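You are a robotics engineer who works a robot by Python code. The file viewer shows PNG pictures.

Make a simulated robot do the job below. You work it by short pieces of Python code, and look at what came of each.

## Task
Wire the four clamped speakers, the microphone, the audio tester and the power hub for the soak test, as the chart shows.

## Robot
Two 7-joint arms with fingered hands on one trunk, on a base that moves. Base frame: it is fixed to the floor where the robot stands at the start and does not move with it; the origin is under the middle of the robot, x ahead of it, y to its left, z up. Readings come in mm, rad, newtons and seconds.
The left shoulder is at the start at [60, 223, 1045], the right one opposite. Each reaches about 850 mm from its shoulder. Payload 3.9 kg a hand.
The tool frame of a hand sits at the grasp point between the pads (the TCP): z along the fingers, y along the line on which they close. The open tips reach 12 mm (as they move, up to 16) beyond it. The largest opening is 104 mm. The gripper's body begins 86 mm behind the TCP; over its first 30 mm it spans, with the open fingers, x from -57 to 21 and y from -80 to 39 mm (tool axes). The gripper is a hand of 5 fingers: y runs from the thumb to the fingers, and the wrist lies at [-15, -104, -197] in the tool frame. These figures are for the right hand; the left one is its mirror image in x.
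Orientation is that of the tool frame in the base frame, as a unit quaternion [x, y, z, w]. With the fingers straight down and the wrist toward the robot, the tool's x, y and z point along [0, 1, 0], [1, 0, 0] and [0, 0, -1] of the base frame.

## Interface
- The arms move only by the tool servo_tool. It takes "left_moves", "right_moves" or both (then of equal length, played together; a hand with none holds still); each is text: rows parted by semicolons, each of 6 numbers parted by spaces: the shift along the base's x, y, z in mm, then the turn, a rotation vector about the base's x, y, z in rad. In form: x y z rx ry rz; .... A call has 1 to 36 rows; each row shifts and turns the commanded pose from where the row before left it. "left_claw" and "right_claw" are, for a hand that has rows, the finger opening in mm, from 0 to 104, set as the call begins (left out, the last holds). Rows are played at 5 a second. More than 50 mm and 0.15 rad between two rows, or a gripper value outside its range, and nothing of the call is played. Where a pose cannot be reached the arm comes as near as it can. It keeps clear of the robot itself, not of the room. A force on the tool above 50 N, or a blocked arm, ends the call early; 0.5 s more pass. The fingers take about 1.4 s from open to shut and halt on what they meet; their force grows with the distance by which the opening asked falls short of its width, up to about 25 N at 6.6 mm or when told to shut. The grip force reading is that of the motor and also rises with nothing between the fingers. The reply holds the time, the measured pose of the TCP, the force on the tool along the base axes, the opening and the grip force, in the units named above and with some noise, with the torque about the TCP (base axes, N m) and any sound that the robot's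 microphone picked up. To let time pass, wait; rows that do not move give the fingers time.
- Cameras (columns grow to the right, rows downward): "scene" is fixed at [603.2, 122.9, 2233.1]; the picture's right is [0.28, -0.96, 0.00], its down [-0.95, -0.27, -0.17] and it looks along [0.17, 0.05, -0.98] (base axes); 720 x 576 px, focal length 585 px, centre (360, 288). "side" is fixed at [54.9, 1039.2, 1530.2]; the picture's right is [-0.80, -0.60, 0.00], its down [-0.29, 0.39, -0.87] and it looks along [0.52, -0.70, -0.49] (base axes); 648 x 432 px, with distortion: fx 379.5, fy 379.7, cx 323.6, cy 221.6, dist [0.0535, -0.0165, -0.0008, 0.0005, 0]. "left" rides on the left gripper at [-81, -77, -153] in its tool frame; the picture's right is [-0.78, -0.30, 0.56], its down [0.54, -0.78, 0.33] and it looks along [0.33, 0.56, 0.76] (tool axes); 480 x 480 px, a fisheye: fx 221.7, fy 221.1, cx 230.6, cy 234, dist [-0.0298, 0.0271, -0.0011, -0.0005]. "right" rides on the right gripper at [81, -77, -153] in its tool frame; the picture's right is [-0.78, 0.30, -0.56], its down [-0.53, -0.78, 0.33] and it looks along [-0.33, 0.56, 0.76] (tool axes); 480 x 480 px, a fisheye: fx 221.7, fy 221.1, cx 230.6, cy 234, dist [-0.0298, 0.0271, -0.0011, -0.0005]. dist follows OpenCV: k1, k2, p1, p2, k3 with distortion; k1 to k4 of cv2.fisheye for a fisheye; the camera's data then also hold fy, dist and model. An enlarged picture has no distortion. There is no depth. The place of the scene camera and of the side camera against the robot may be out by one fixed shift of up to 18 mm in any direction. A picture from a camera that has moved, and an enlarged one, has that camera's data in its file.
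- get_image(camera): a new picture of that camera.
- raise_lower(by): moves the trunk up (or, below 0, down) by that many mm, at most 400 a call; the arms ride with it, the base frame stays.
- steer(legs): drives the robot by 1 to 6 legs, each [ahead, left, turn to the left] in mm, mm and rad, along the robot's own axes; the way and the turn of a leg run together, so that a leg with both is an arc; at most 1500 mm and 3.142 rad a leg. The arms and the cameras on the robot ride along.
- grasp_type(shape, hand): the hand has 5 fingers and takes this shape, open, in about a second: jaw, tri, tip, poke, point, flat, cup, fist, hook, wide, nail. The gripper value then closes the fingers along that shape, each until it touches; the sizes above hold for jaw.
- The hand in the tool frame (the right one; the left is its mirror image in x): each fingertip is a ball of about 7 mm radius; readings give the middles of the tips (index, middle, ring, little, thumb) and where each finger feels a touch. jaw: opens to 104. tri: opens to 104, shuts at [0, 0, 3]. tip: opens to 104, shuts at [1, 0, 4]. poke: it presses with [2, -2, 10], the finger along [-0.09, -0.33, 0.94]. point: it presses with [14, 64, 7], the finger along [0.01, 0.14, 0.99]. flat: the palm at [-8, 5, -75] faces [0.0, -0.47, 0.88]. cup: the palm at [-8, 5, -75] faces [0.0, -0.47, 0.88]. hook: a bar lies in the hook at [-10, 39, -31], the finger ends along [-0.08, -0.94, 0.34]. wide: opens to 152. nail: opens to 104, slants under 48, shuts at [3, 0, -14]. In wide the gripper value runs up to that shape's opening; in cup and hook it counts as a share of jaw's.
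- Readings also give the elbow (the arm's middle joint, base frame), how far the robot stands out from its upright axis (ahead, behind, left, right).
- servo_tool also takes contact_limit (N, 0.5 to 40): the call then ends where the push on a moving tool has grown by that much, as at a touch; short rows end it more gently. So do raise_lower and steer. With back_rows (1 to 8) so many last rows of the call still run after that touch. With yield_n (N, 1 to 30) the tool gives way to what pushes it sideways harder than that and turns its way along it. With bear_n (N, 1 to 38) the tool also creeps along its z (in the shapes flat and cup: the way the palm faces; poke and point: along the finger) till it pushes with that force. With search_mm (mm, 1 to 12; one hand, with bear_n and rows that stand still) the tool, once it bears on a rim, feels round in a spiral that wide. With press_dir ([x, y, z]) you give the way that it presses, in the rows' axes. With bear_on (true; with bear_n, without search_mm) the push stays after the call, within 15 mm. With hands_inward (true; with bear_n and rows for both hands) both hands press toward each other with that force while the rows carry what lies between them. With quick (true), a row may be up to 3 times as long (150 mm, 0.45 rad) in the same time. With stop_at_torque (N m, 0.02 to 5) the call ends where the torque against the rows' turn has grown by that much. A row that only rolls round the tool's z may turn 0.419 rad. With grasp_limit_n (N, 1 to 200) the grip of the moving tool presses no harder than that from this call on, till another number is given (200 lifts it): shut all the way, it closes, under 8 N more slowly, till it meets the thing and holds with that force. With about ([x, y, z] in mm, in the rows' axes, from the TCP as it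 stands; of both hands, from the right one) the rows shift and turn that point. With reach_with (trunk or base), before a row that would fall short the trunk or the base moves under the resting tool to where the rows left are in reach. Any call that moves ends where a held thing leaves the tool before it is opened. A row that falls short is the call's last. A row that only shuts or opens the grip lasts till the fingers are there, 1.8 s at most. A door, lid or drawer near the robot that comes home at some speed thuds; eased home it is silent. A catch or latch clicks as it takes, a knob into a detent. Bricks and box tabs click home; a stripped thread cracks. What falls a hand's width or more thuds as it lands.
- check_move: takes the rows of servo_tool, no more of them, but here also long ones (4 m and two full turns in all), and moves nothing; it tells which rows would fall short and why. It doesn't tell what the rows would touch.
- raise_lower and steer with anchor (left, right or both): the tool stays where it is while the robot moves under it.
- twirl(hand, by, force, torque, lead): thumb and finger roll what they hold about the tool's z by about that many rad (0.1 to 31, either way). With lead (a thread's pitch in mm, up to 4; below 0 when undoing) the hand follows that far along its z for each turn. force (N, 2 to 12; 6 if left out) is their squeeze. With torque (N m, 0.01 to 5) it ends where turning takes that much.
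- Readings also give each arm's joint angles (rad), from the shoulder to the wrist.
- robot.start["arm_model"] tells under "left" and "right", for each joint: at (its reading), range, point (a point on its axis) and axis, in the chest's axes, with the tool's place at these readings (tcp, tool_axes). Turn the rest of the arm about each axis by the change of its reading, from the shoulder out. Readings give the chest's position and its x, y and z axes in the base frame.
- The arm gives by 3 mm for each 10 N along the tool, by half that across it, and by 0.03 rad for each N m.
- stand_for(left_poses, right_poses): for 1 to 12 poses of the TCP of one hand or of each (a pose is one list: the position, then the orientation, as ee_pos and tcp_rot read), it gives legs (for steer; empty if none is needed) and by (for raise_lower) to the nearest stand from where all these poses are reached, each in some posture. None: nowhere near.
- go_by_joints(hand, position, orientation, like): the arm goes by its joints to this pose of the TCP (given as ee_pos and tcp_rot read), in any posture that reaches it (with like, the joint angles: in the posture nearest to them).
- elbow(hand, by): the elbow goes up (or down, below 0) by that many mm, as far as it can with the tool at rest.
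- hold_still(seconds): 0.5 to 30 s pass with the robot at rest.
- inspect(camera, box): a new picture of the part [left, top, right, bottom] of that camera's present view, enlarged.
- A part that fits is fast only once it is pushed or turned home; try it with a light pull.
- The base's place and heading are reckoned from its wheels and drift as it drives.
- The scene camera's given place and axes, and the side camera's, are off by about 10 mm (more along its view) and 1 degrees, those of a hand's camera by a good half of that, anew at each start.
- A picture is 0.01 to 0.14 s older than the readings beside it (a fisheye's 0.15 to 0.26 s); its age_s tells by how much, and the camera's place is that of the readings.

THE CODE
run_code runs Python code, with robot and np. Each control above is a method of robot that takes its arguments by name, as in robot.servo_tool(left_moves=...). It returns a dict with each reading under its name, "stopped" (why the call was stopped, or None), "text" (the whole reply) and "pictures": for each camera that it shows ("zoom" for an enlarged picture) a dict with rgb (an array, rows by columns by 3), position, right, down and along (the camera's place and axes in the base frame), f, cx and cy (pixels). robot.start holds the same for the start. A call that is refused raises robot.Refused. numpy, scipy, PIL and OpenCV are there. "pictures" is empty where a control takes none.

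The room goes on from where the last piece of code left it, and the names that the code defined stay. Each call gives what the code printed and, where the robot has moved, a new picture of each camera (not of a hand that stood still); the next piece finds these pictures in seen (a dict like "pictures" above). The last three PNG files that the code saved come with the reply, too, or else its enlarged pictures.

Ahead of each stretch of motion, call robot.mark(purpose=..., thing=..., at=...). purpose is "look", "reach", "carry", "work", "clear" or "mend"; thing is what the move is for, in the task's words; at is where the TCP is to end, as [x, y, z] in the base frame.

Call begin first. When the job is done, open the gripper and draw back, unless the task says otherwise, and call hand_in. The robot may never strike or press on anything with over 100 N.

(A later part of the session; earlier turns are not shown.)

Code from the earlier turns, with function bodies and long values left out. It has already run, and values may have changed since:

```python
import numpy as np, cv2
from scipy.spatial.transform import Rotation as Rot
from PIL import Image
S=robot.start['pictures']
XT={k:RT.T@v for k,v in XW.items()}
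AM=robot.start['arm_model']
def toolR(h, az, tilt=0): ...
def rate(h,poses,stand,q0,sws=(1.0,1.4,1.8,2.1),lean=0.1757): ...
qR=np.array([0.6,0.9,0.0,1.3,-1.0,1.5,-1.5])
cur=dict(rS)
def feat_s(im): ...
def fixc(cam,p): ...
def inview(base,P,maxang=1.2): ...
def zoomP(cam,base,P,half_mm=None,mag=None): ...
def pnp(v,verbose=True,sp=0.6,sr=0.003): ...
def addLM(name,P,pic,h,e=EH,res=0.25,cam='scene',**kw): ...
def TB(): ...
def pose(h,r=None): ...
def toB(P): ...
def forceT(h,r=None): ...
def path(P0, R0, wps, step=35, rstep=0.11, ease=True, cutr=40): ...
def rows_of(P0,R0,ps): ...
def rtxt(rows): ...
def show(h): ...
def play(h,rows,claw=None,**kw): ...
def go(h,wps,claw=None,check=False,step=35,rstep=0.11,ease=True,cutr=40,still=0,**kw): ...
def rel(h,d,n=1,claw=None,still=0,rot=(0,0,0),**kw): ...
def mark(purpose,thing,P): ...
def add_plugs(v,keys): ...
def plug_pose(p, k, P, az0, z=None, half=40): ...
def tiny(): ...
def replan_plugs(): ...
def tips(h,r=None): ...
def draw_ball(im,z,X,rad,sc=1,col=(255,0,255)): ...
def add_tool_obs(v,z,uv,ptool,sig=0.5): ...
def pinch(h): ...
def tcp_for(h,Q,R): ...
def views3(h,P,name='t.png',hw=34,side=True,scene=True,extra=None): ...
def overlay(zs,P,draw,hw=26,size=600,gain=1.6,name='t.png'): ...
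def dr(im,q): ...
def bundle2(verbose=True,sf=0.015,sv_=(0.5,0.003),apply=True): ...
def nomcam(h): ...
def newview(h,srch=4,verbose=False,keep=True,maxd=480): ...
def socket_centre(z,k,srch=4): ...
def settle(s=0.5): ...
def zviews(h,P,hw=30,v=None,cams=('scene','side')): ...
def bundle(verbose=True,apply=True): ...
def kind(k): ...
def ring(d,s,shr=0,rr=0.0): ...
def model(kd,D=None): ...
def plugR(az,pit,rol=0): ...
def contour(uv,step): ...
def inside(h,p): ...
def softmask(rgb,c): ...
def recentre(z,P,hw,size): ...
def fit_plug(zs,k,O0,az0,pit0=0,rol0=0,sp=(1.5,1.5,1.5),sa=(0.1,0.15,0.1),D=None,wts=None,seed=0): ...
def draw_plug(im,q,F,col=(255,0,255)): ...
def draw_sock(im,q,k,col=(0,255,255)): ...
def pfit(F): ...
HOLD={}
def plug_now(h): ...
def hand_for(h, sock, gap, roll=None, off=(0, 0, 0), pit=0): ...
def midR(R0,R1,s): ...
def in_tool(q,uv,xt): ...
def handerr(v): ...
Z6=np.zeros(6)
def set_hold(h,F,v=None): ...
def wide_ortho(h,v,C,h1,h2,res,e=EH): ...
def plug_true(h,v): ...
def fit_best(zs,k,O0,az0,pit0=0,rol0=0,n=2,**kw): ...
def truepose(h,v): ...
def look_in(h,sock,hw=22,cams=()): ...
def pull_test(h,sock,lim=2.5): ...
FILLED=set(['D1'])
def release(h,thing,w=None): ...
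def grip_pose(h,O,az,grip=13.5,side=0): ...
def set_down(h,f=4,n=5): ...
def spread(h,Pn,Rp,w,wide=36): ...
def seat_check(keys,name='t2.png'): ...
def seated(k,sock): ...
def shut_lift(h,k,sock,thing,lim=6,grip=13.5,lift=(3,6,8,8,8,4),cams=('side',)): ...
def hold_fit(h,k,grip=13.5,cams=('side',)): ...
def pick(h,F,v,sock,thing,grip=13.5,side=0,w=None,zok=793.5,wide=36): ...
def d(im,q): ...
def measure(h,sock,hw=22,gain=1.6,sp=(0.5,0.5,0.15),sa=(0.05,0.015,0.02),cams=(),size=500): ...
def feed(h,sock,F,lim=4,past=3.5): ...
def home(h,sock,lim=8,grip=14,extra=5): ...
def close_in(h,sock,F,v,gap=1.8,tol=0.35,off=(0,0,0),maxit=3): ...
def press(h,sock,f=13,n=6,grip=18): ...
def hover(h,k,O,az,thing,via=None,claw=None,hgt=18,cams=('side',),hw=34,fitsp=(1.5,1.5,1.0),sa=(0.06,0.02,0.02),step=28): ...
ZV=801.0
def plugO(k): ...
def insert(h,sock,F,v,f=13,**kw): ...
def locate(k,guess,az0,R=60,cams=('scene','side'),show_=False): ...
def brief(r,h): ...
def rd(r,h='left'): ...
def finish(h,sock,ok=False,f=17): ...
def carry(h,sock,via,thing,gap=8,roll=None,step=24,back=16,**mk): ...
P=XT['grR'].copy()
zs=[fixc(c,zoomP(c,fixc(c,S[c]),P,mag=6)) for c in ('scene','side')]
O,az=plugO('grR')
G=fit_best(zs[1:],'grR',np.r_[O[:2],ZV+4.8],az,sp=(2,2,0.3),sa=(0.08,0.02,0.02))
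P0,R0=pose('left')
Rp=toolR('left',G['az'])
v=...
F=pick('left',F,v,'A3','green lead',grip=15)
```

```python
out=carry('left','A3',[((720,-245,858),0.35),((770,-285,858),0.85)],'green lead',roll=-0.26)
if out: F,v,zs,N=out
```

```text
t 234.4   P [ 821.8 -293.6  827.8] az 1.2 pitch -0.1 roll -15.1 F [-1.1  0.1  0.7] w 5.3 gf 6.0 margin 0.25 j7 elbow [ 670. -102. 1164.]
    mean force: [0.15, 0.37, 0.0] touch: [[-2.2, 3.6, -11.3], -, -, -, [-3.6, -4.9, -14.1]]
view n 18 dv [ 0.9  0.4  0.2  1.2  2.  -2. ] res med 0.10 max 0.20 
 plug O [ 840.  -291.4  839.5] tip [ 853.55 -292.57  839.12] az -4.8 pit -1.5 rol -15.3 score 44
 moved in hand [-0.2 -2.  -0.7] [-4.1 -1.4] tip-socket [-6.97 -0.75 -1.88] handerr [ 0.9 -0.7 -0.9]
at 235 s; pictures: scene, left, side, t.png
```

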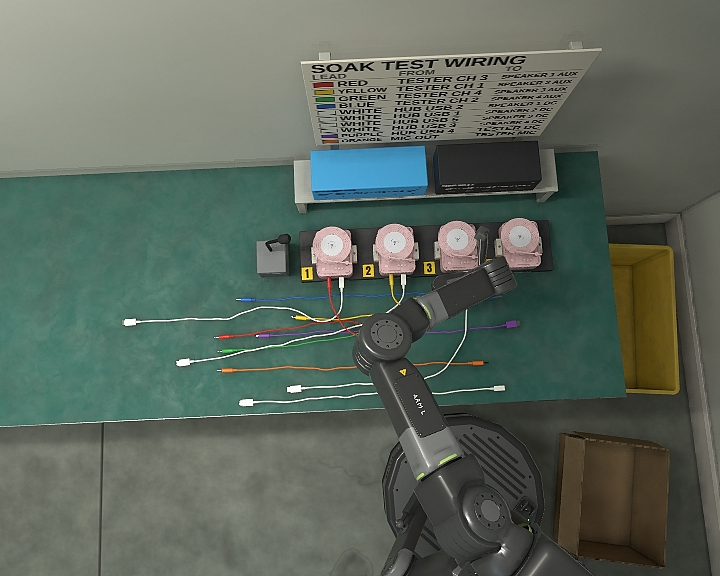

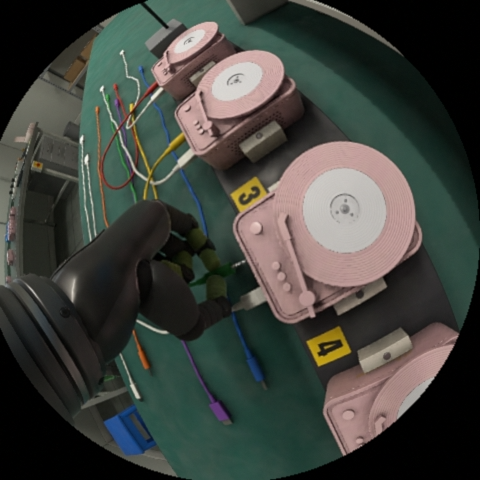

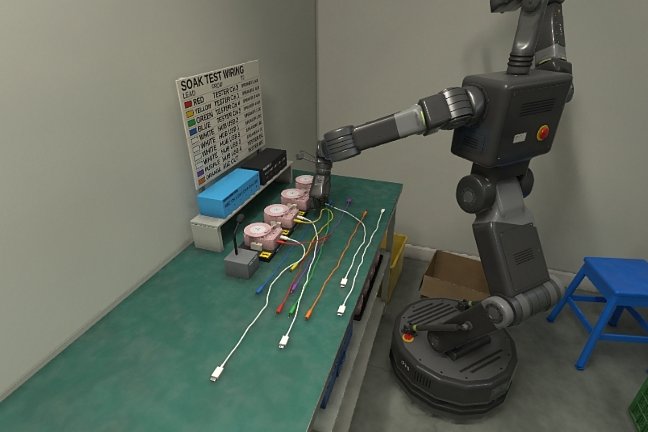

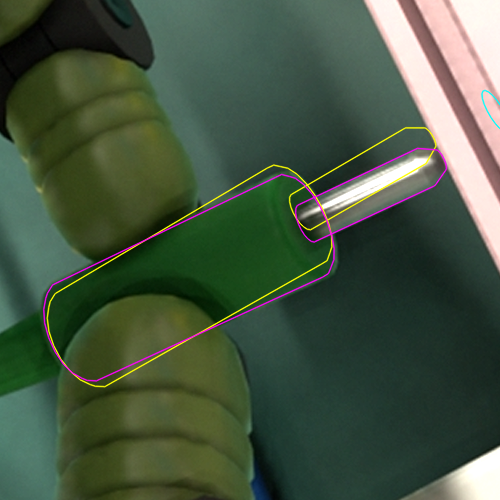

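```python
ok=insert('left','A3',F,v,f=17)
print(ok);
if ok: tiny()
```

```text
t 236.2   P [ 825.5 -294.5  829.1] az 6.0 pitch 1.4 roll -15.4 F [-0.4 -0.1  0.4] w 5.3 gf 6.7 margin 0.17 j7 elbow [ 670. -102. 1163.]
view n 18 dv [ 0.6  2.8  0.   1.9  0.8 -0.3] res med 0.10 max 0.24 
  tip-socket [-2.45 -0.24  0.38] az 0.1 pit 0.1 rol -15.3
t 237.1   P [ 825.3 -294.   828.7] az 6.0 pitch 1.4 roll -15.4 F [-0.2  0.7  0.1] w 5.3 gf 6.0 margin 0.17 j7 elbow [ 670. -102. 1163.]
view n 18 dv [ 0.5  2.8  0.   1.8  0.7 -0.2] res med 0.09 max 0.24 
  tip-socket [-2.54  0.23  0.01] az 0.1 pit 0.1 rol -15.3
t 239.9 stopped in row 12 (left hand): the force on the tool changed  P [ 835.6 -294.2  829.1] az 6.1 pitch 1.6 roll -15.4 F [ 1.4 -0.2  0. ] w 5.4 gf 6.2 margin 0.20 j7 elbow [ 672. -104. 1161.]
depth by hand 7.7
t 242.1  heard: snap  P [ 845.4 -294.2  828.1] az 5.9 pitch 1.2 roll -15.2 F [-15.5  -0.6  -1.2] w 2.8 gf 24.7 margin 0.25 j7 elbow [ 676. -113. 1155.]
    mean force: [-8.96, -3.43, -0.16] touch: [[-2.3, 4.0, -10.2], -, -, -, [0.0, -4.2, -11.8]]
to home -3.9
t 243.5   P [ 842.9 -294.7  829.6] az 6.0 pitch 1.7 roll -15.4 F [ 5.9 -1.8 -1.1] w 3.1 gf 24.9 margin 0.22 j7 elbow [ 673. -112. 1158.]
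    mean force: [0.32, -0.89, -0.93] touch: [[-1.6, 3.9, -11.8], -, -, -, [-4.0, -5.2, -12.9]]
pull: moved -2.5 force 5.9
True
at 243 s; pictures: scene, left, side, t.png
```

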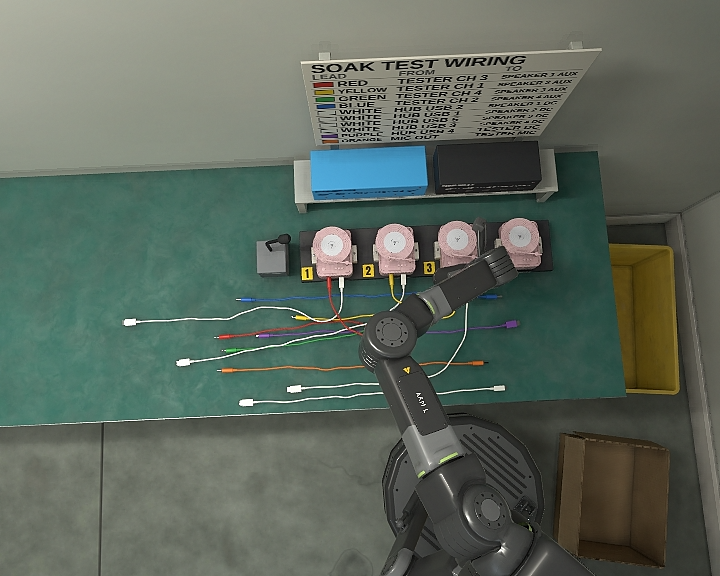

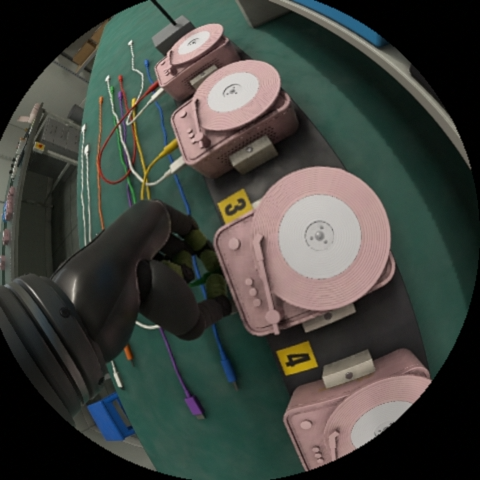

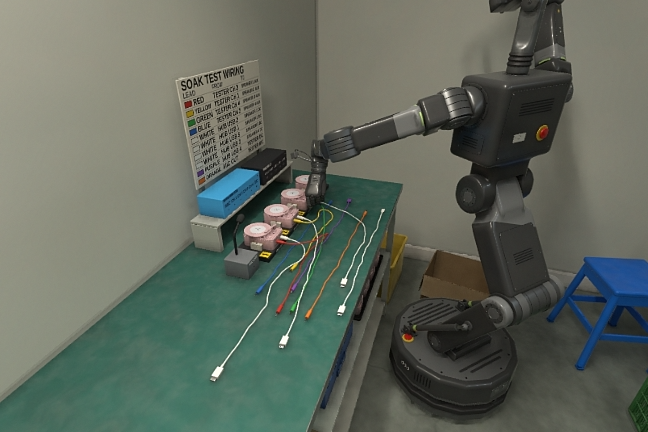

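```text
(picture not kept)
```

```python
release('left','green lead')
G=locate('w4C',(579,-386),-1.57,show_=True)
print(AM['right']['range']);print(cur['right_joint angles'],cur['chest position'],cur['chest axes'],cur['robot x, y, heading'])
print(AM['right']['point'])
import time;t0=time.time()
def PR(h,k,O,az,z=None,tilt=0):
    R=toolR(h,az,tilt);a=np.array([np.cos(az),np.sin(az),0]);return (k,np.r_[np.array(O[:2])-a[:2]*18,793 if z is None else z],R)
for nm in ['q0','qR','q0R','qr']:
    if nm in globals(): print(nm,globals()[nm])
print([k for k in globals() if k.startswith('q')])
```

```text
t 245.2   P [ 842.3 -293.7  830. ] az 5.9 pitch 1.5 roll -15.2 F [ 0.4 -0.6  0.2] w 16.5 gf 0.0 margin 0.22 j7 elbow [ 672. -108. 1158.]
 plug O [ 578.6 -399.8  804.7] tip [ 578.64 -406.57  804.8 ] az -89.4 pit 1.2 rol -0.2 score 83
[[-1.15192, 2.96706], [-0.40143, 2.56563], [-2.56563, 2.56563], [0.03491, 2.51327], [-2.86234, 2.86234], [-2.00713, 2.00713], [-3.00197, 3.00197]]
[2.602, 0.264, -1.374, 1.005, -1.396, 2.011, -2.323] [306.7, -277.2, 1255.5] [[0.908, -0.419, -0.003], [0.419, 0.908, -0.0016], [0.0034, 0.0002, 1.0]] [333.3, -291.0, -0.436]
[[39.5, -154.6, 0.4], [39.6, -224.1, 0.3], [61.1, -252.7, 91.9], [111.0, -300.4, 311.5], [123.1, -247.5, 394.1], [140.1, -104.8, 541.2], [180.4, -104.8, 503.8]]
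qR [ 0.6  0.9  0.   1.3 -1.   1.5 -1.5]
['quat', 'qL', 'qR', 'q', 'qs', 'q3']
at 245 s; pictures: scene, left, side, t3.png
```

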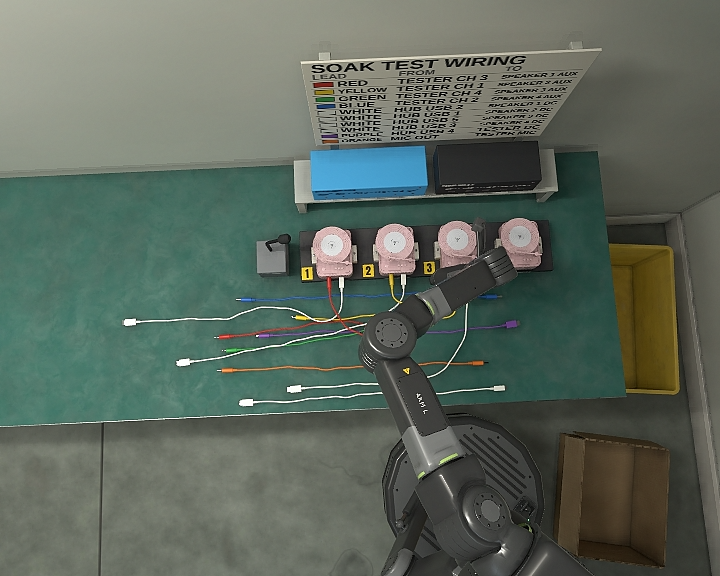

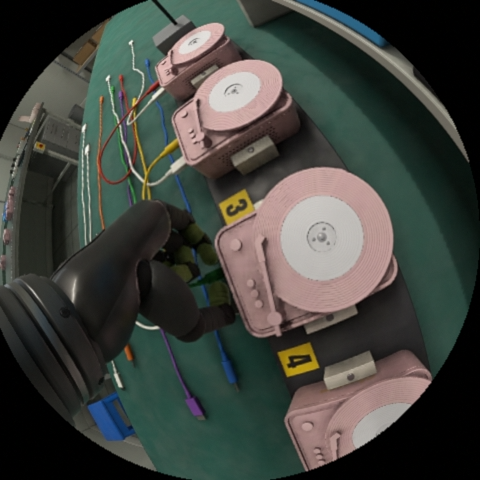

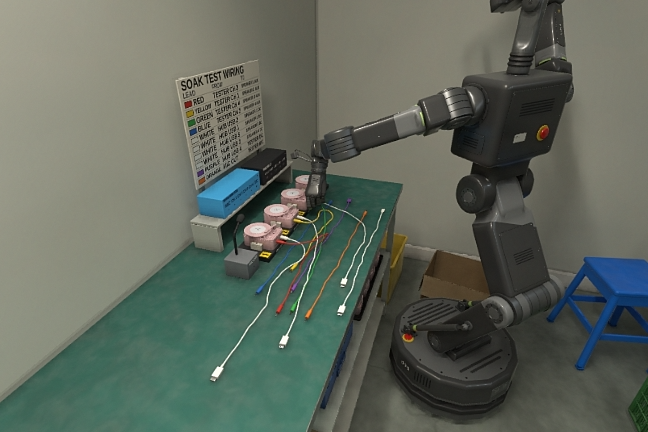

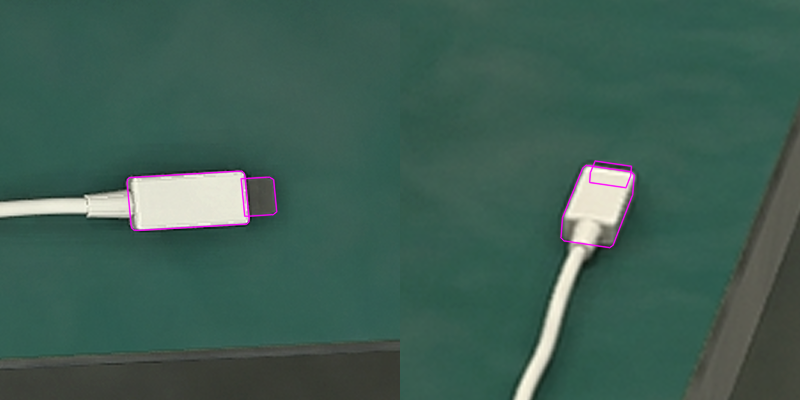

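```python
def SP(h,s,roll=0):
    R=Rot.from_rotvec([roll,0,0]).as_matrix()@toolR(h,0,0);return (s,XT[s]+[-19,0,-12],R)
ps=[PR('right','puR',(731,-442),-1.57),PR('right','orR',(641,-352),-1.57),SP('right','U4'),SP('right','MIC'),SP('right','MO')]
for st in [(240,0,1.2),(240,-100,1.2),(240,-100,0.9),(240,-200,0.6),(240,-300,1.2),(240,-300,0.6)]:
    T=rate('right',ps,st,qR,sws=(1.0,1.4,1.8,2.2,2.6),lean=0);print(st,[ (p[0],t.round(2).tolist()) for p,t in zip(ps,T)])
print()
ps=[PR('left','puR',(731,-442),-1.57),PR('left','orR',(641,-352),-1.57),SP('left','U4'),SP('left','U5'),SP('left','MIC'),SP('left','MO')]
for st in [(240,-400,-1.3),(240,-400,-1.55),(240,-100,-1.3),(240,0,-1.3),(240,-200,-1.3)]:
    T=rate('left',ps,st,np.array(cur['left_joint angles']),sws=(1.0,1.4,1.8,2.2,2.6),lean=0);print(st,[ (p[0],t.round(2).tolist()) for p,t in zip(ps,T)])
tiny()
```

```text
(240, 0, 1.2) [('puR', [-0.02, 0.13, 0.01, -0.16, -0.3]), ('orR', [-0.16, 0.08, -0.1, -0.33, -0.54]), ('U4', [0.04, 0.27, 0.02, -0.27, -0.63]), ('MIC', [0.05, 0.15, 0.29, 0.33, -0.23]), ('MO', [-0.05, 0.1, 0.3, 0.39, -0.1])]
(240, -100, 1.2) [('puR', [-0.11, 0.1, -0.02, -0.24, -0.48]), ('orR', [-0.15, 0.13, -0.08, -0.32, -0.61]), ('U4', [0.04, 0.34, -0.03, -0.56, -1.44]), ('MIC', [-1.0, -1.0, -1.0, -1.0, -1.0]), ('MO', [0.13, 0.2, 0.29, 0.39, 0.04])]
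(240, -100, 0.9) [('puR', [-0.1, 0.12, 0.28, 0.04, -1.01]), ('orR', [-0.1, 0.2, 0.17, -0.15, -0.0]), ('U4', [0.05, 0.39, 0.51, 0.38, -0.25]), ('MIC', [-1.0, -1.0, -1.0, -1.0, -1.0]), ('MO', [-1.0, -1.0, -1.0, -1.0, -1.0])]
(240, -200, 0.6) [('puR', [-0.02, 0.21, 0.45, 0.47, -0.13]), ('orR', [0.07, 0.36, 0.66, 0.27, -0.22]), ('U4', [-1.0, -1.0, -1.0, -1.0, -1.0]), ('MIC', [-1.0, -1.0, -1.0, -1.0, -1.0]), ('MO', [-1.0, -1.0, -1.0, -1.0, -1.0])]
(240, -300, 1.2) [('puR', [-0.05, 0.24, 0.13, -0.18, -1.16]), ('orR', [0.1, 0.43, 0.27, 0.06, 0.15]), ('U4', [0.06, 0.17, 0.34, -0.01, -0.56]), ('MIC', [-1.0, -1.0, -1.0, -1.0, -1.0]), ('MO', [-1.0, -1.0, -1.0, -1.0, -1.0])]
(240, -300, 0.6) [('puR', [0.05, 0.29, 0.52, 0.37, -0.11]), ('orR', [0.18, 0.47, 0.75, 0.25, -0.17]), ('U4', [-1.0, -1.0, -1.0, -1.0, -1.0]), ('MIC', [-1.0, -1.0, -1.0, -1.0, -1.0]), ('MO', [-1.0, -1.0, -1.0, -1.0, -1.0])]

(240, -400, -1.3) [('puR', [0.31, 0.29, 0.22, 0.31, -0.21]), ('orR', [0.02, 0.08, -0.02, -0.07, -0.05]), ('U4', [0.03, 0.13, 0.29, 0.25, -0.39]), ('U5', [0.04, 0.14, 0.28, 0.36, -0.23]), ('MIC', [0.36, 0.15, 0.39, 0.2, 0.02]), ('MO', [0.29, 0.12, -0.04, -0.18, -0.29])]
(240, -400, -1.55) [('puR', [0.28, 0.12, -0.04, -0.18, -0.33]), ('orR', [-0.4, -0.25, -0.03, -0.19, -0.28]), ('U4', [0.01, 0.13, 0.28, 0.51, 0.6]), ('U5', [0.0, 0.12, 0.07, 0.48, 0.58]), ('MIC', [-1.0, -1.0, -1.0, -1.0, -1.0]), ('MO', [-1.0, -1.0, -1.0, -1.0, -1.0])]
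(240, -100, -1.3) [('puR', [0.35, 0.44, 0.59, 0.24, -0.17]), ('orR', [0.15, 0.23, 0.35, 0.1, -0.23]), ('U4', [-1.0, -1.0, -1.0, -1.0, -1.0]), ('U5', [-1.0, -1.0, -1.0, -1.0, -1.0]), ('MIC', [0.06, 0.17, -0.05, 0.55, 0.62]), ('MO', [0.16, 0.2, -0.06, 0.15, 0.22])]
(240, 0, -1.3) [('puR', [0.48, 0.55, 0.69, 0.31, -0.09]), ('orR', [0.2, 0.3, 0.48, 0.2, -0.16]), ('U4', [-1.0, -1.0, -1.0, -1.0, -1.0]), ('U5', [-1.0, -1.0, -1.0, -1.0, -1.0]), ('MIC', [0.03, 0.13, 0.29, 0.21, -0.43]), ('MO', [0.01, 0.15, 0.06, 0.12, 0.07])]
(240, -200, -1.3) [('puR', [0.34, 0.4, 0.53, 0.19, -0.25]), ('orR', [0.21, 0.22, 0.32, -0.01, -0.27]), ('U4', [-1.0, -1.0, -1.0, -1.0, -1.0]), ('U5', [-1.0, -1.0, -1.0, -1.0, -1.0]), ('MIC', [0.16, 0.27, 0.34, 0.57, 0.77]), ('MO', [0.34, 0.15, -0.11, -0.36, 0.08])]
at 245 s; pictures: t.png
```

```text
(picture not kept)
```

```python
P0,R0=pose('left');Rp=toolR('left',G['az'])
Pn,_=grip_pose('left',G['O'],G['az'])
via=[(P0+[-6,6,34],R0),(np.array([720,-335,890.]),midR(R0,Rp,0.5))]
wps=via+[(Pn+[0,0,50],Rp),(Pn+[0,0,18],Rp)]
rows=rows_of(P0,R0,path(P0,R0,wps,28,0.13,True,18));t=robot.check_move(left_moves=rtxt(rows[:36]))['text'];print(len(rows),t[:400])
if 'every row' in t:
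    F,v=hover('left','w4C',G['O'],G['az'],'white lead 4',via=via,claw=None)
```

```text
18 every row is in reach
left fingertips at the last pose, as now bent (base frame): [[690.0, -181.0, 823.0], [667.0, -176.0, 857.0], [659.0, -162.0, 866.0], [654.0, -152.0, 872.0], [660.0, -191.0, 825.0]]
t 250.2   P [ 580.  -383.8  810.4] az -89.0 pitch -0.0 roll 0.0 F [-0.3 -0.7 -0.4] w 17.7 gf 0.0 margin 0.23 j6 elbow [ 659. -148. 1095.]
view n 7 dv [ 0.2  0.2 -0.1 -1.9  1.   0.4] res med 0.17 max 0.22 
 plug O [ 579.4 -399.7  804.9] tip [ 579.46 -406.54  804.84] az -89.5 pit -0.1 rol -0.3 score 56
 expected [ 578.6 -399.8  804.7] handerr [-0.6 -0.1 -0.3]
at 250 s; pictures: scene, left, side, t.png
```

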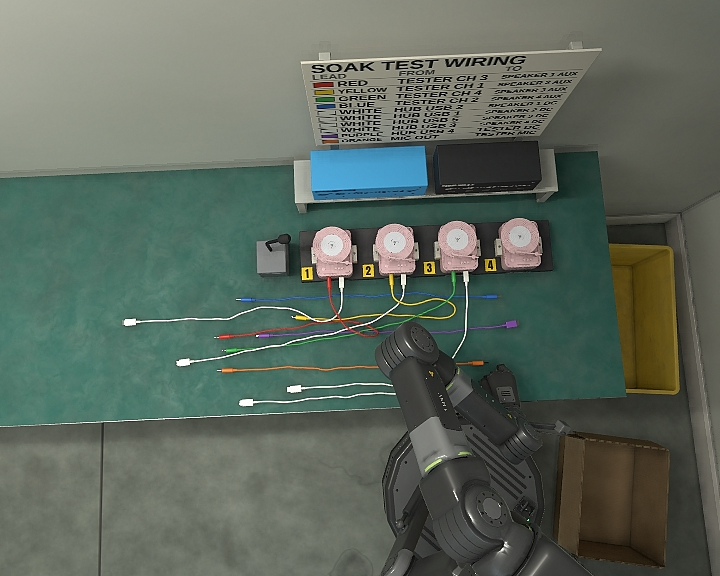

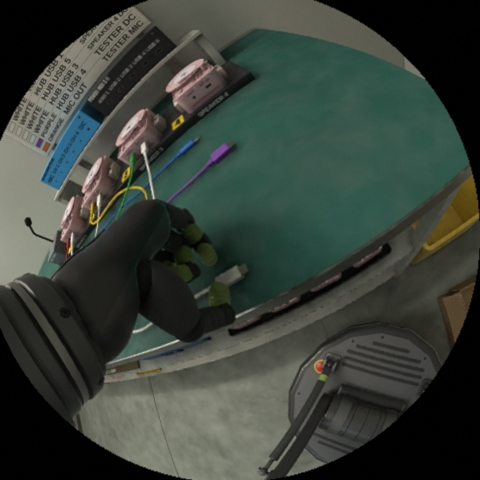

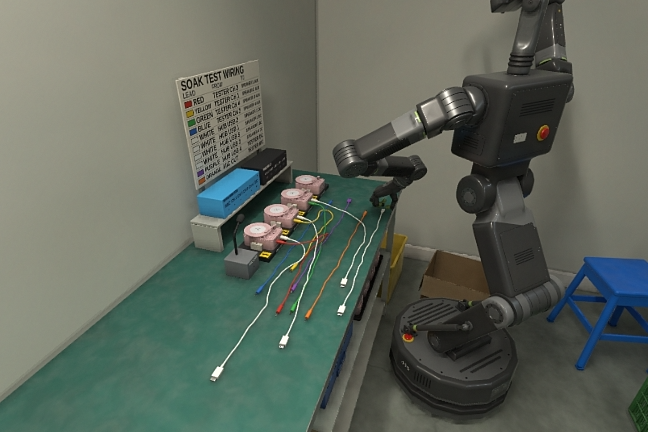

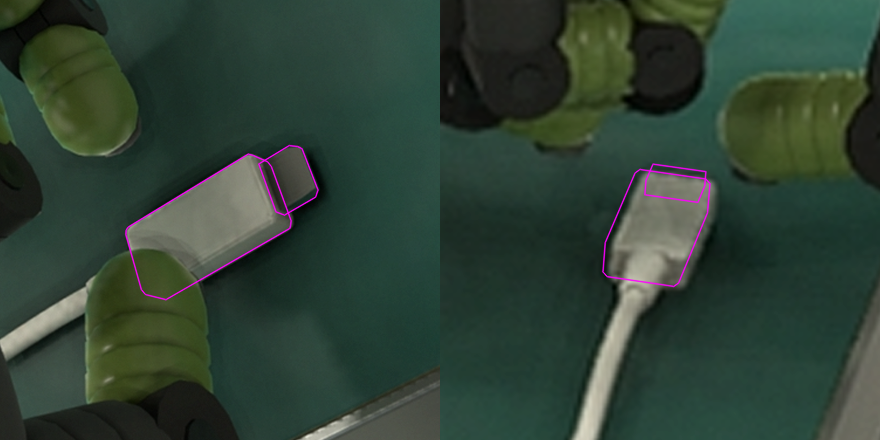

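```python
F=pick('left',F,v,'D4','white lead 4',grip=14.5)
```

```text
t 251.5   P [ 580.7 -382.7  795.1] az -89.7 pitch 0.2 roll -0.0 F [ 0.7 -0.2 -0.1] w 17.7 gf 0.1 margin 0.27 j6 elbow [ 659. -148. 1096.]
t 252.9   P [ 582.  -383.3  792.3] az -89.5 pitch 0.2 roll 0.1 F [1.  0.6 5.1] w 17.3 gf 0.1 margin 0.28 j6 elbow [ 658. -150. 1094.]
    mean force: [0.39, 0.39, 2.47] touch: [[-6.1, 14.5, -6.5], -, -, -, [-3.4, -16.5, -7.1]]
t 254.7   P [ 581.9 -383.1  792.3] az -89.5 pitch 0.2 roll 0.1 F [0.9 0.9 4.7] w 9.2 gf 5.9 margin 0.28 j6 elbow [ 658. -150. 1094.]
    mean force: [0.87, 0.65, 3.67] touch: [[-2.9, 10.1, -9.5], -, -, -, [-1.9, -7.1, -13.8]]
t 256.6   P [ 580.9 -382.6  827.9] az -89.7 pitch 0.1 roll 0.1 F [-0.4  0.9  0.2] w 8.6 gf 6.0 margin 0.19 j4 elbow [ 662. -144. 1105.]
    mean force: [-0.13, 0.25, 0.07] touch: [[-2.8, 5.9, -13.2], -, -, -, [-2.1, -6.5, -14.5]]
view n 10 dv [-0.2 -0.1  0.1 -0.5 -0.6 -0.7] res med 0.16 max 0.26 
 plug O [ 580.8 -400.1  839.9] tip [ 580.6  -406.88  839.99] az -91.5 pit 0.8 rol -2.5 score 41
 hold [-17.   -1.5 -11.5] [-1.7  0.8 -2.5]
at 257 s; pictures: scene, left, side, t.png
```

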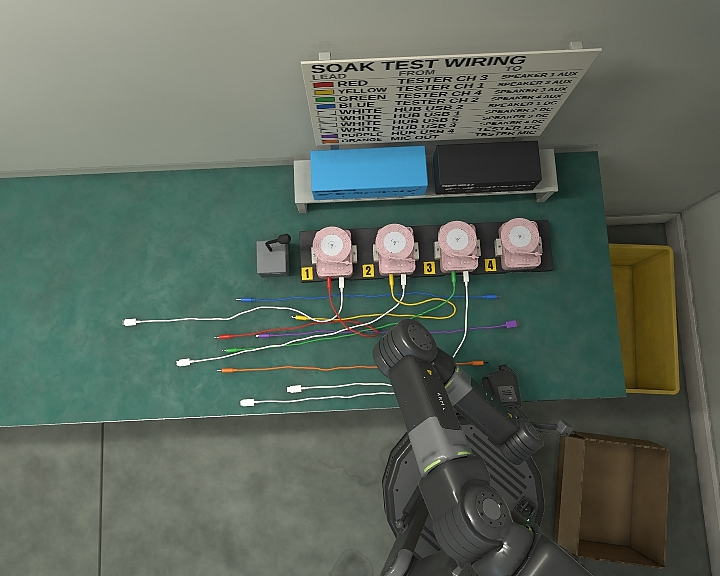

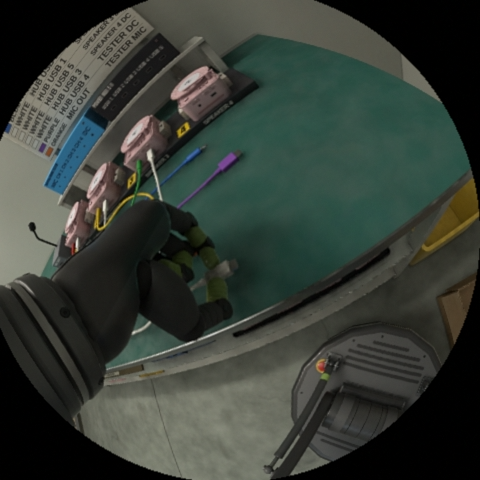

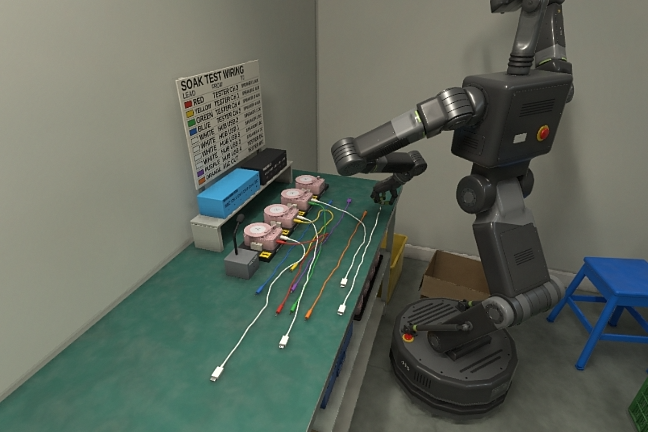

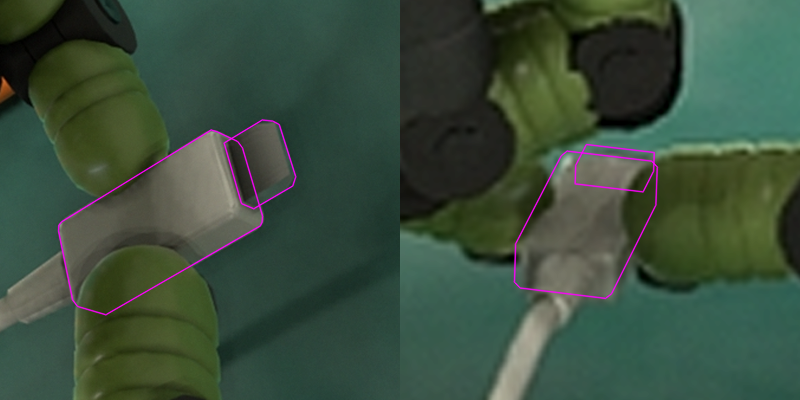

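```python
out=carry('left','D4',[((598,-480,842),0.2),((665,-535,845),0.65),((755,-505,842),0.97)],'white lead 4',step=28)
if out: F,v,zs,N=out
```

```text
t 262.0   P [ 825.9 -471.2  829.5] az 1.6 pitch -0.3 roll 2.3 F [-0.2  0.2  0.3] w 7.7 gf 6.2 margin 0.15 j6 elbow [ 657. -345. 1124.]
    mean force: [0.02, 0.05, 0.03] touch: [[-1.4, 4.8, -11.4], -, -, -, [-2.9, -6.8, -13.0]]
view n 7 dv [-0.2  1.8  0.2  1.4  2.1 -2. ] res med 0.12 max 0.20 
 plug O [ 845.1 -472.3  841.9] tip [ 851.86 -472.25  842.14] az 0.3 pit 1.9 rol -1.2 score 32
 moved in hand [ 0.3 -0.4  0.5] [0.6 1.5] tip-socket [-8.84 -0.51  1.22] handerr [-0.7 -1.1 -0.9]
at 262 s; pictures: scene, left, side, t.png
```

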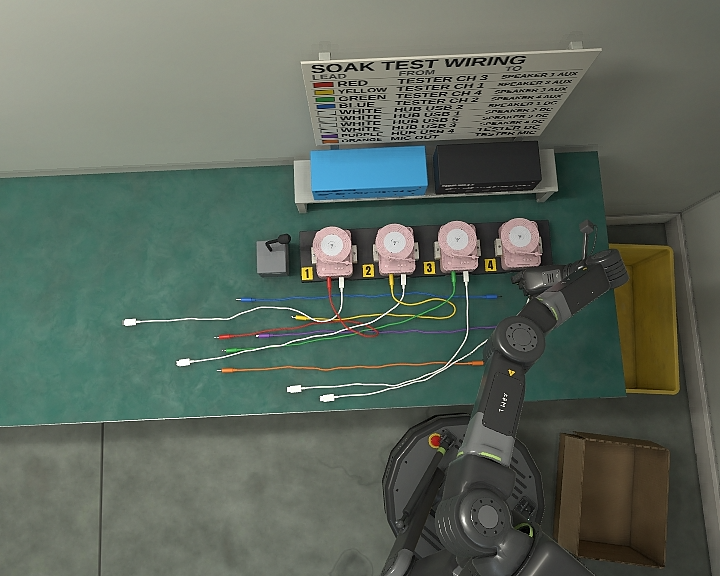

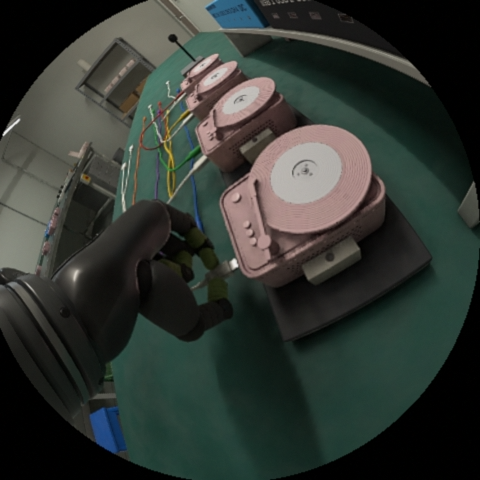

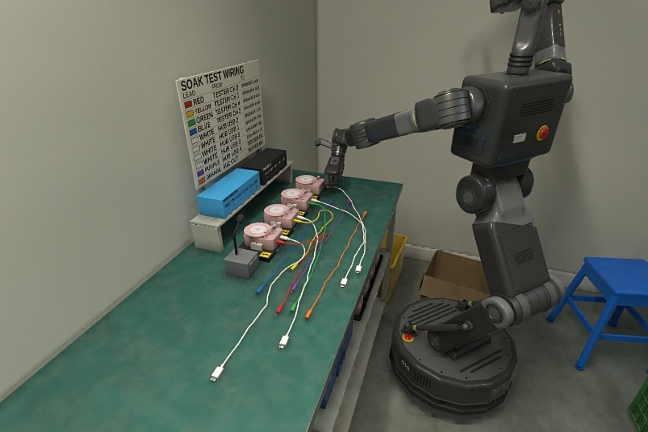

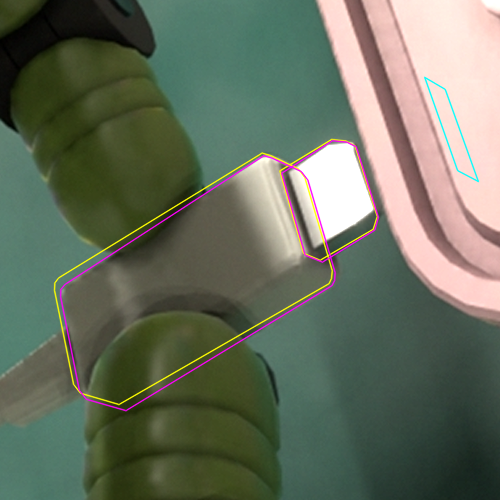

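```python
ok=insert('left','D4',F,v,f=17)
print(ok);
if ok: tiny()
```

```text
t 263.4   P [ 834.7 -468.6  829.1] az 1.7 pitch -2.4 roll 2.5 F [-0.5  0.7  1. ] w 7.7 gf 6.5 margin 0.17 j6 elbow [ 651. -358. 1128.]
view n 4 dv [-0.6  1.5 -0.3  0.2 -0.5 -0.3] res med 0.09 max 0.15 
  tip-socket [-1.78  0.29  0.32] az 0.4 pit -0.2 rol -1.1
t 265.5 stopped in row 8 (left hand): the force on the tool changed   P [ 837.6 -470.6  829.7] az 1.7 pitch -2.4 roll 2.5 F [-1.4  0.6  0.5] w 7.7 gf 6.0 margin 0.18 j6 elbow [ 648. -365. 1128.]
depth by hand 1.1
NOT IN
view n 4 dv [ 0.   1.1 -0.5  1.4  0.7 -0.9] res med 0.08 max 0.14 
pred tip-socket [ 2.08 -0.46  0.68] of 6.8
False
at 266 s; pictures: scene, left, side, t.png
```

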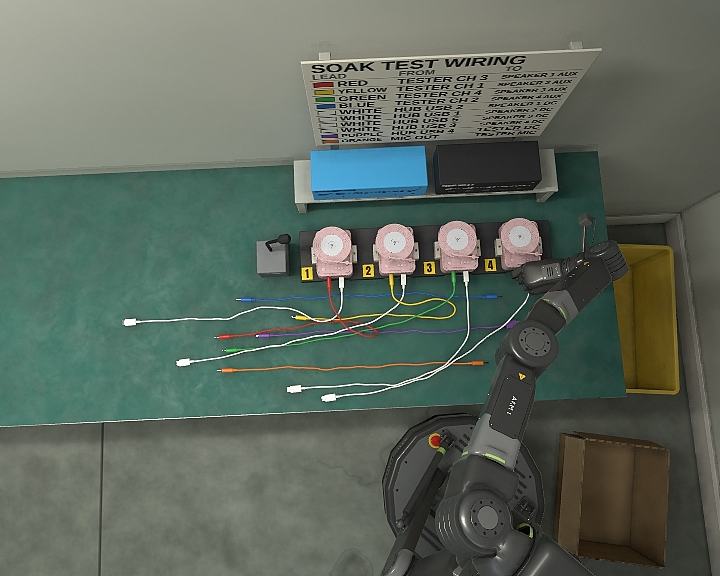

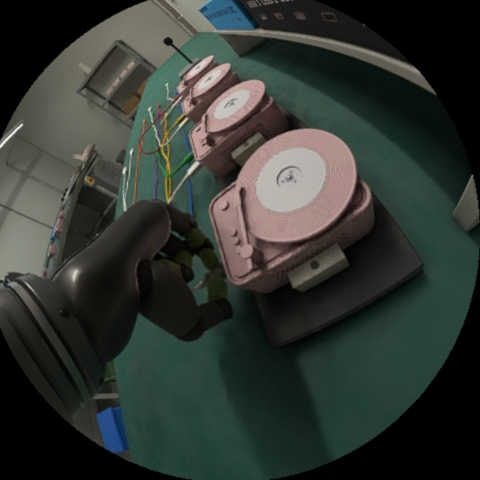

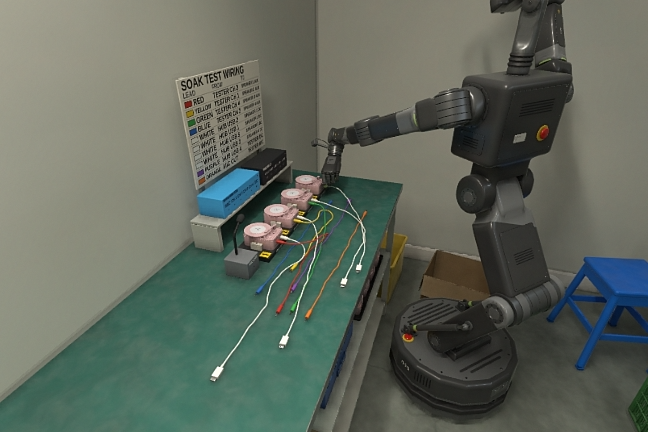

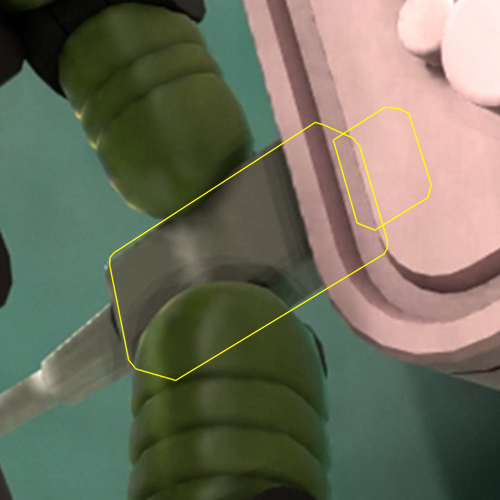

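```python
h='left';A=TB()[0];a=np.array([1.,0,0])
r=play(h,[Z6]*8,bear_n=17,press_dir=(A.T@a).tolist(),grasp_limit_n=25,search_mm=1.5)
print(r['text'][:900]);print('to home %.1f'%(HOLD[h]['home']-pose(h)[0]@a))
w,N,zs=look_in(h,'D4')
```

```text
t 280.7 stopped in row 8 (left hand): it sank and bears again, or is heard: snap  P [ 853.8 -470.9  832.2] az 2.7 pitch 5.6 roll 2.0 F [-7.8  1.   4.3] w 5.8 gf 24.5 margin 0.20 j6 elbow [ 651. -354. 1125.]
time_s: 280.7
left_ee_pos: [961.4, -180.4, 832.2]
left_tcp_rot: [-0.181, 0.982, 0.026, 0.045]
left_force: [-7.7, -1.5, 4.3]
left_mean force: [-5.24, -2.53, 0.26]
left_wrist_torque: [0.02, -0.1, -0.01]
left_gripper_width: 5.8
left_finger_force: 24.5
left_shape: nail
left_fingertips: [[-2.8, 10.5, -12.2], [9.2, -2.4, -57.2], [25.2, -3.6, -65.2], [37.4, -6.1, -71.0], [-1.5, -11.0, -15.2]]
left_touch: [[-0.5, 6.6, -8.3], -, -, -, [1.4, -6.4, -9.1]]
left_joint angles: [1.141, 0.326, -1.389, 0.564, 0.908, -1.803, 2.66]
left_elbow: [732.5, -132.6, 1124.6]
right_ee_pos: [620.7, -520.1, 1561.5]
right_tcp_rot: [0.842, 0.539, 0.002, 0.0]
right_force: [0.3, -0.4, 0.5]
right_mean force: [-0.07, 0.07, 0.08]
right_wrist_torque: [0.01, 0.02, -0.01]
right_gripper_width: 104.0
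right_finger_force: 0.1
right_shape: jaw
right_fingertips: [[6.4, 58.3, 3.3], [-11.2, 59.0, 4.1], [-27.5, 58.9, 0.2], [-42.8, 56.9
to home -10.6
view n 6 dv [-1.1  0.7 -0.8  1.   1.4 -2. ] res med 0.11 max 0.16 
pred tip-socket [16.02 -0.26  7.08] of 6.8
at 281 s; pictures: scene, left, side, t.png
```

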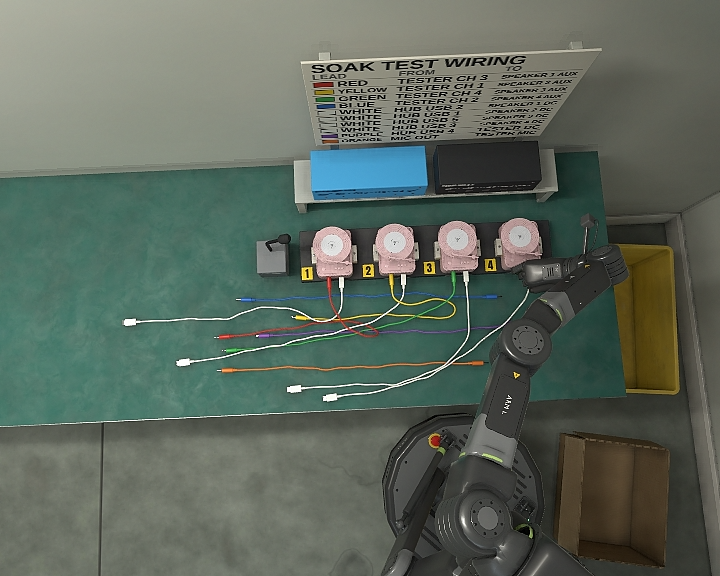

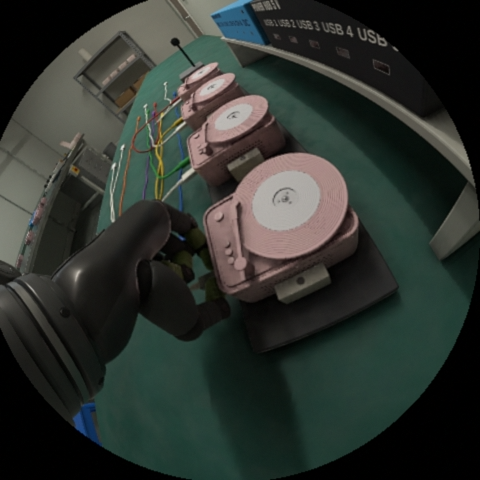

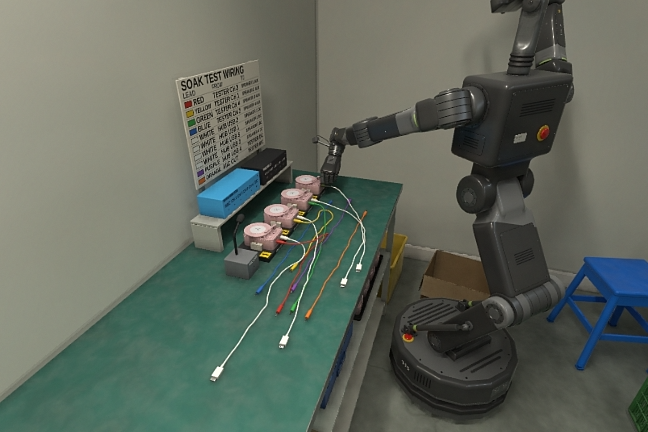

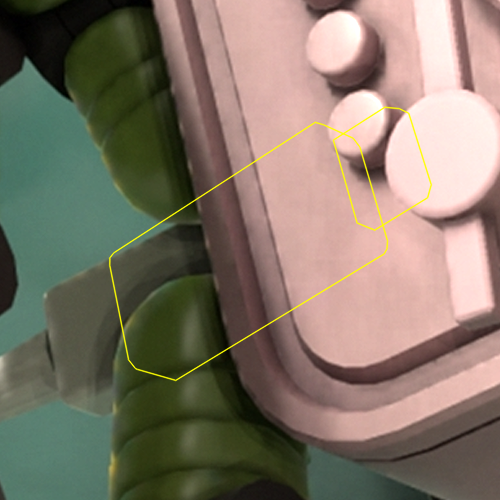

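```python
d,f=pull_test('left','D4',2.5)
w,N,zs=look_in('left','D4')
```

```text
t 281.9   P [ 850.1 -471.3  833.3] az 2.7 pitch 5.7 roll 2.0 F [ 2.2 -0.2  4. ] w 6.0 gf 24.7 margin 0.19 j6 elbow [ 655. -352. 1122.]
    mean force: [0.21, -0.33, 2.88] touch: [[-1.2, 4.4, -9.0], -, -, -, [-1.9, -7.4, -8.0]]
pull: moved -3.7 force 2.2
view n 7 dv [ 0.7  1.  -0.1  0.2  1.7 -0.7] res med 0.11 max 0.17 
pred tip-socket [12.62 -0.33  7.13] of 6.8
at 282 s; pictures: scene, left, side, t.png
```

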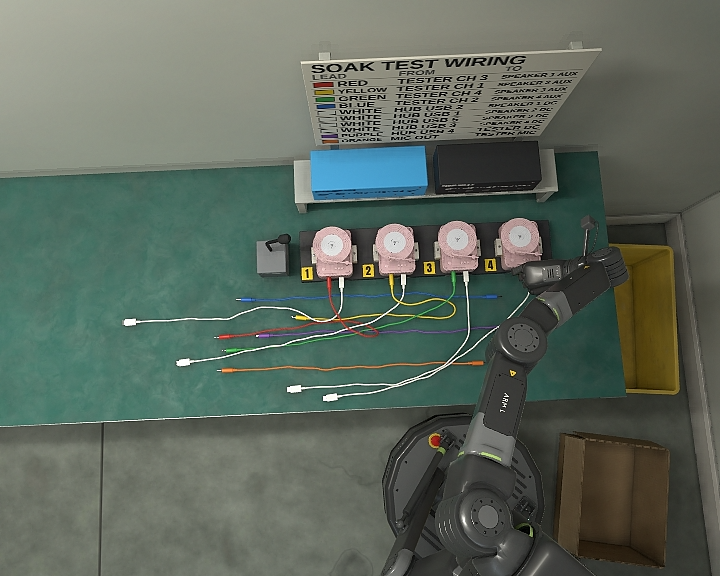

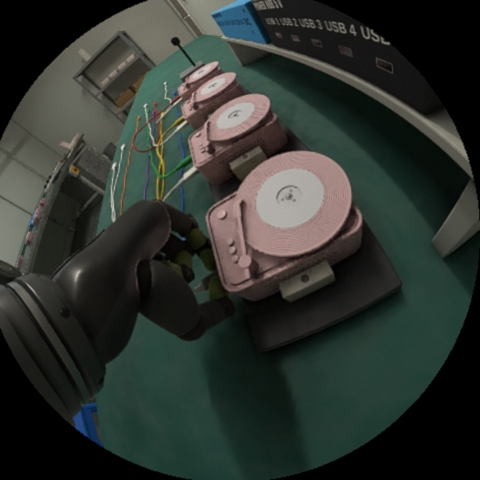

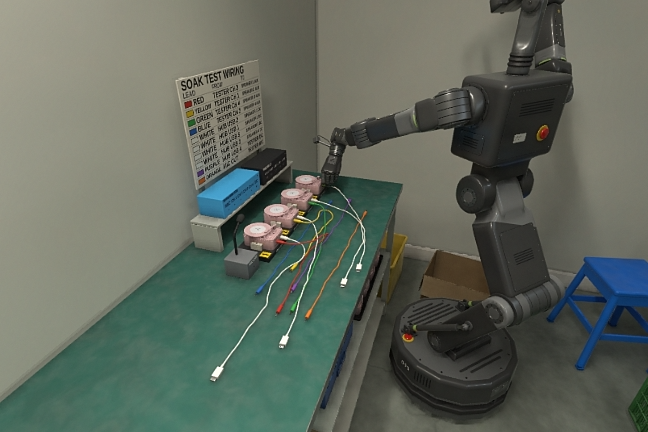

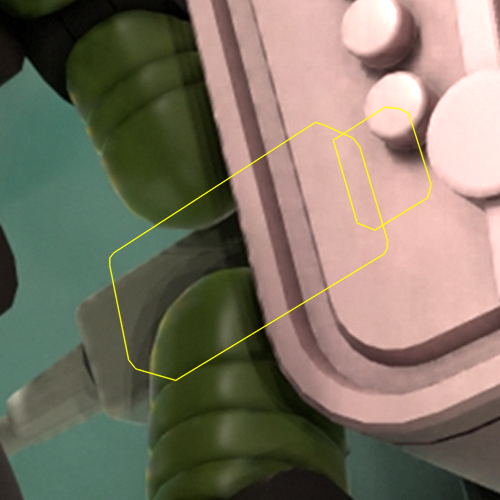

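```python
FILLED.add('D4')
release('left','white lead 4')
G=locate('blR',(802,-385),-1.57,show_=True)
P0,R0=pose('left');Rp=toolR('left',G['az'])
Pn,_=grip_pose('left',G['O'],G['az'])
via=[(P0+[-12,0,28],R0),(np.array([800,-430,872.]),midR(R0,Rp,0.5))]
wps=via+[(Pn+[0,0,50],Rp),(Pn+[0,0,18],Rp)]
rows=rows_of(P0,R0,path(P0,R0,wps,28,0.13,True,18));t=robot.check_move(left_moves=rtxt(rows[:36]))['text'];print(len(rows),t[:400])
if 'every row' in t:
    F,v=hover('left','blR',G['O'],G['az'],'blue lead',via=via,claw=None)
    Fb,vb=F,v
    for k,s in [('w4C','D4'),('w3C','D3'),('grR','A3')]:
        _,zs=zviews('left',XT[s],cams=(),v=v)
        Gs=fit_best(zs,k,XT[s]+[-0.7,0,0],0,sp=(1.5,0.3,0.3),sa=(0.03,0.03,0.03),n=1);print(s,(Gs['O']-XT[s]).round(2),np.degrees([Gs['az'],Gs['pit']]).round(1),Gs['score'])
        overlay(zs,XT[s]+[-8,0,0],lambda im,q:draw_plug(im,q,Gs),hw=24,gain=1.3,size=400,name='s_%s.png'%s)
    Image.fromarray(np.hstack([np.array(Image.open('s_%s.png'%s)) for s in ('D4','D3','A3')])).save('t2.png')
    Image.open('t.png').save('t4.png')
```

```text
t 283.7   P [ 849.4 -470.8  832.2] az 2.5 pitch 5.5 roll 2.0 F [-0.4 -0.4 -0.4] w 19.2 gf 0.0 margin 0.19 j6 elbow [ 655. -347. 1123.]
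 plug O [ 799.4 -399.6  806.5] tip [ 799.02 -413.21  806.25] az -91.7 pit -1.2 rol 0.0 score 54
17 every row is in reach
left fingertips at the last pose, as now bent (base frame): [[902.0, -112.0, 824.0], [879.0, -107.0, 858.0], [871.0, -92.0, 866.0], [866.0, -80.0, 872.0], [869.0, -121.0, 825.0]]
t 288.4   P [ 801.2 -383.4  809.1] az -91.6 pitch 0.1 roll 0.1 F [-1.  -0.2 -0.3] w 19.3 gf 0.1 margin 0.72 j4 elbow [ 680. -112. 1168.]
view n 17 dv [ 0.   1.2 -1.5  2.2  1.5  0.3] res med 0.08 max 0.47 
 plug O [ 799.6 -399.4  805.9] tip [ 799.24 -413.01  805.75] az -91.5 pit -0.6 rol 0.0 score 53
 expected [ 799.4 -399.6  806.5] handerr [-1.5 -0.2  0.7]
D4 [-1.    0.24  0.03] [ 2.  -0.5] 44.57501558781634
D3 [-1.28 -0.1  -0.15] [1.1 0.7] 1.5105229381974867
A3 [-0.63 -0.01 -0.02] [-0.2 -0. ] 1.2183536714764762
at 288 s; pictures: scene, left, side, s_A3.png, t2.png, t4.png
```

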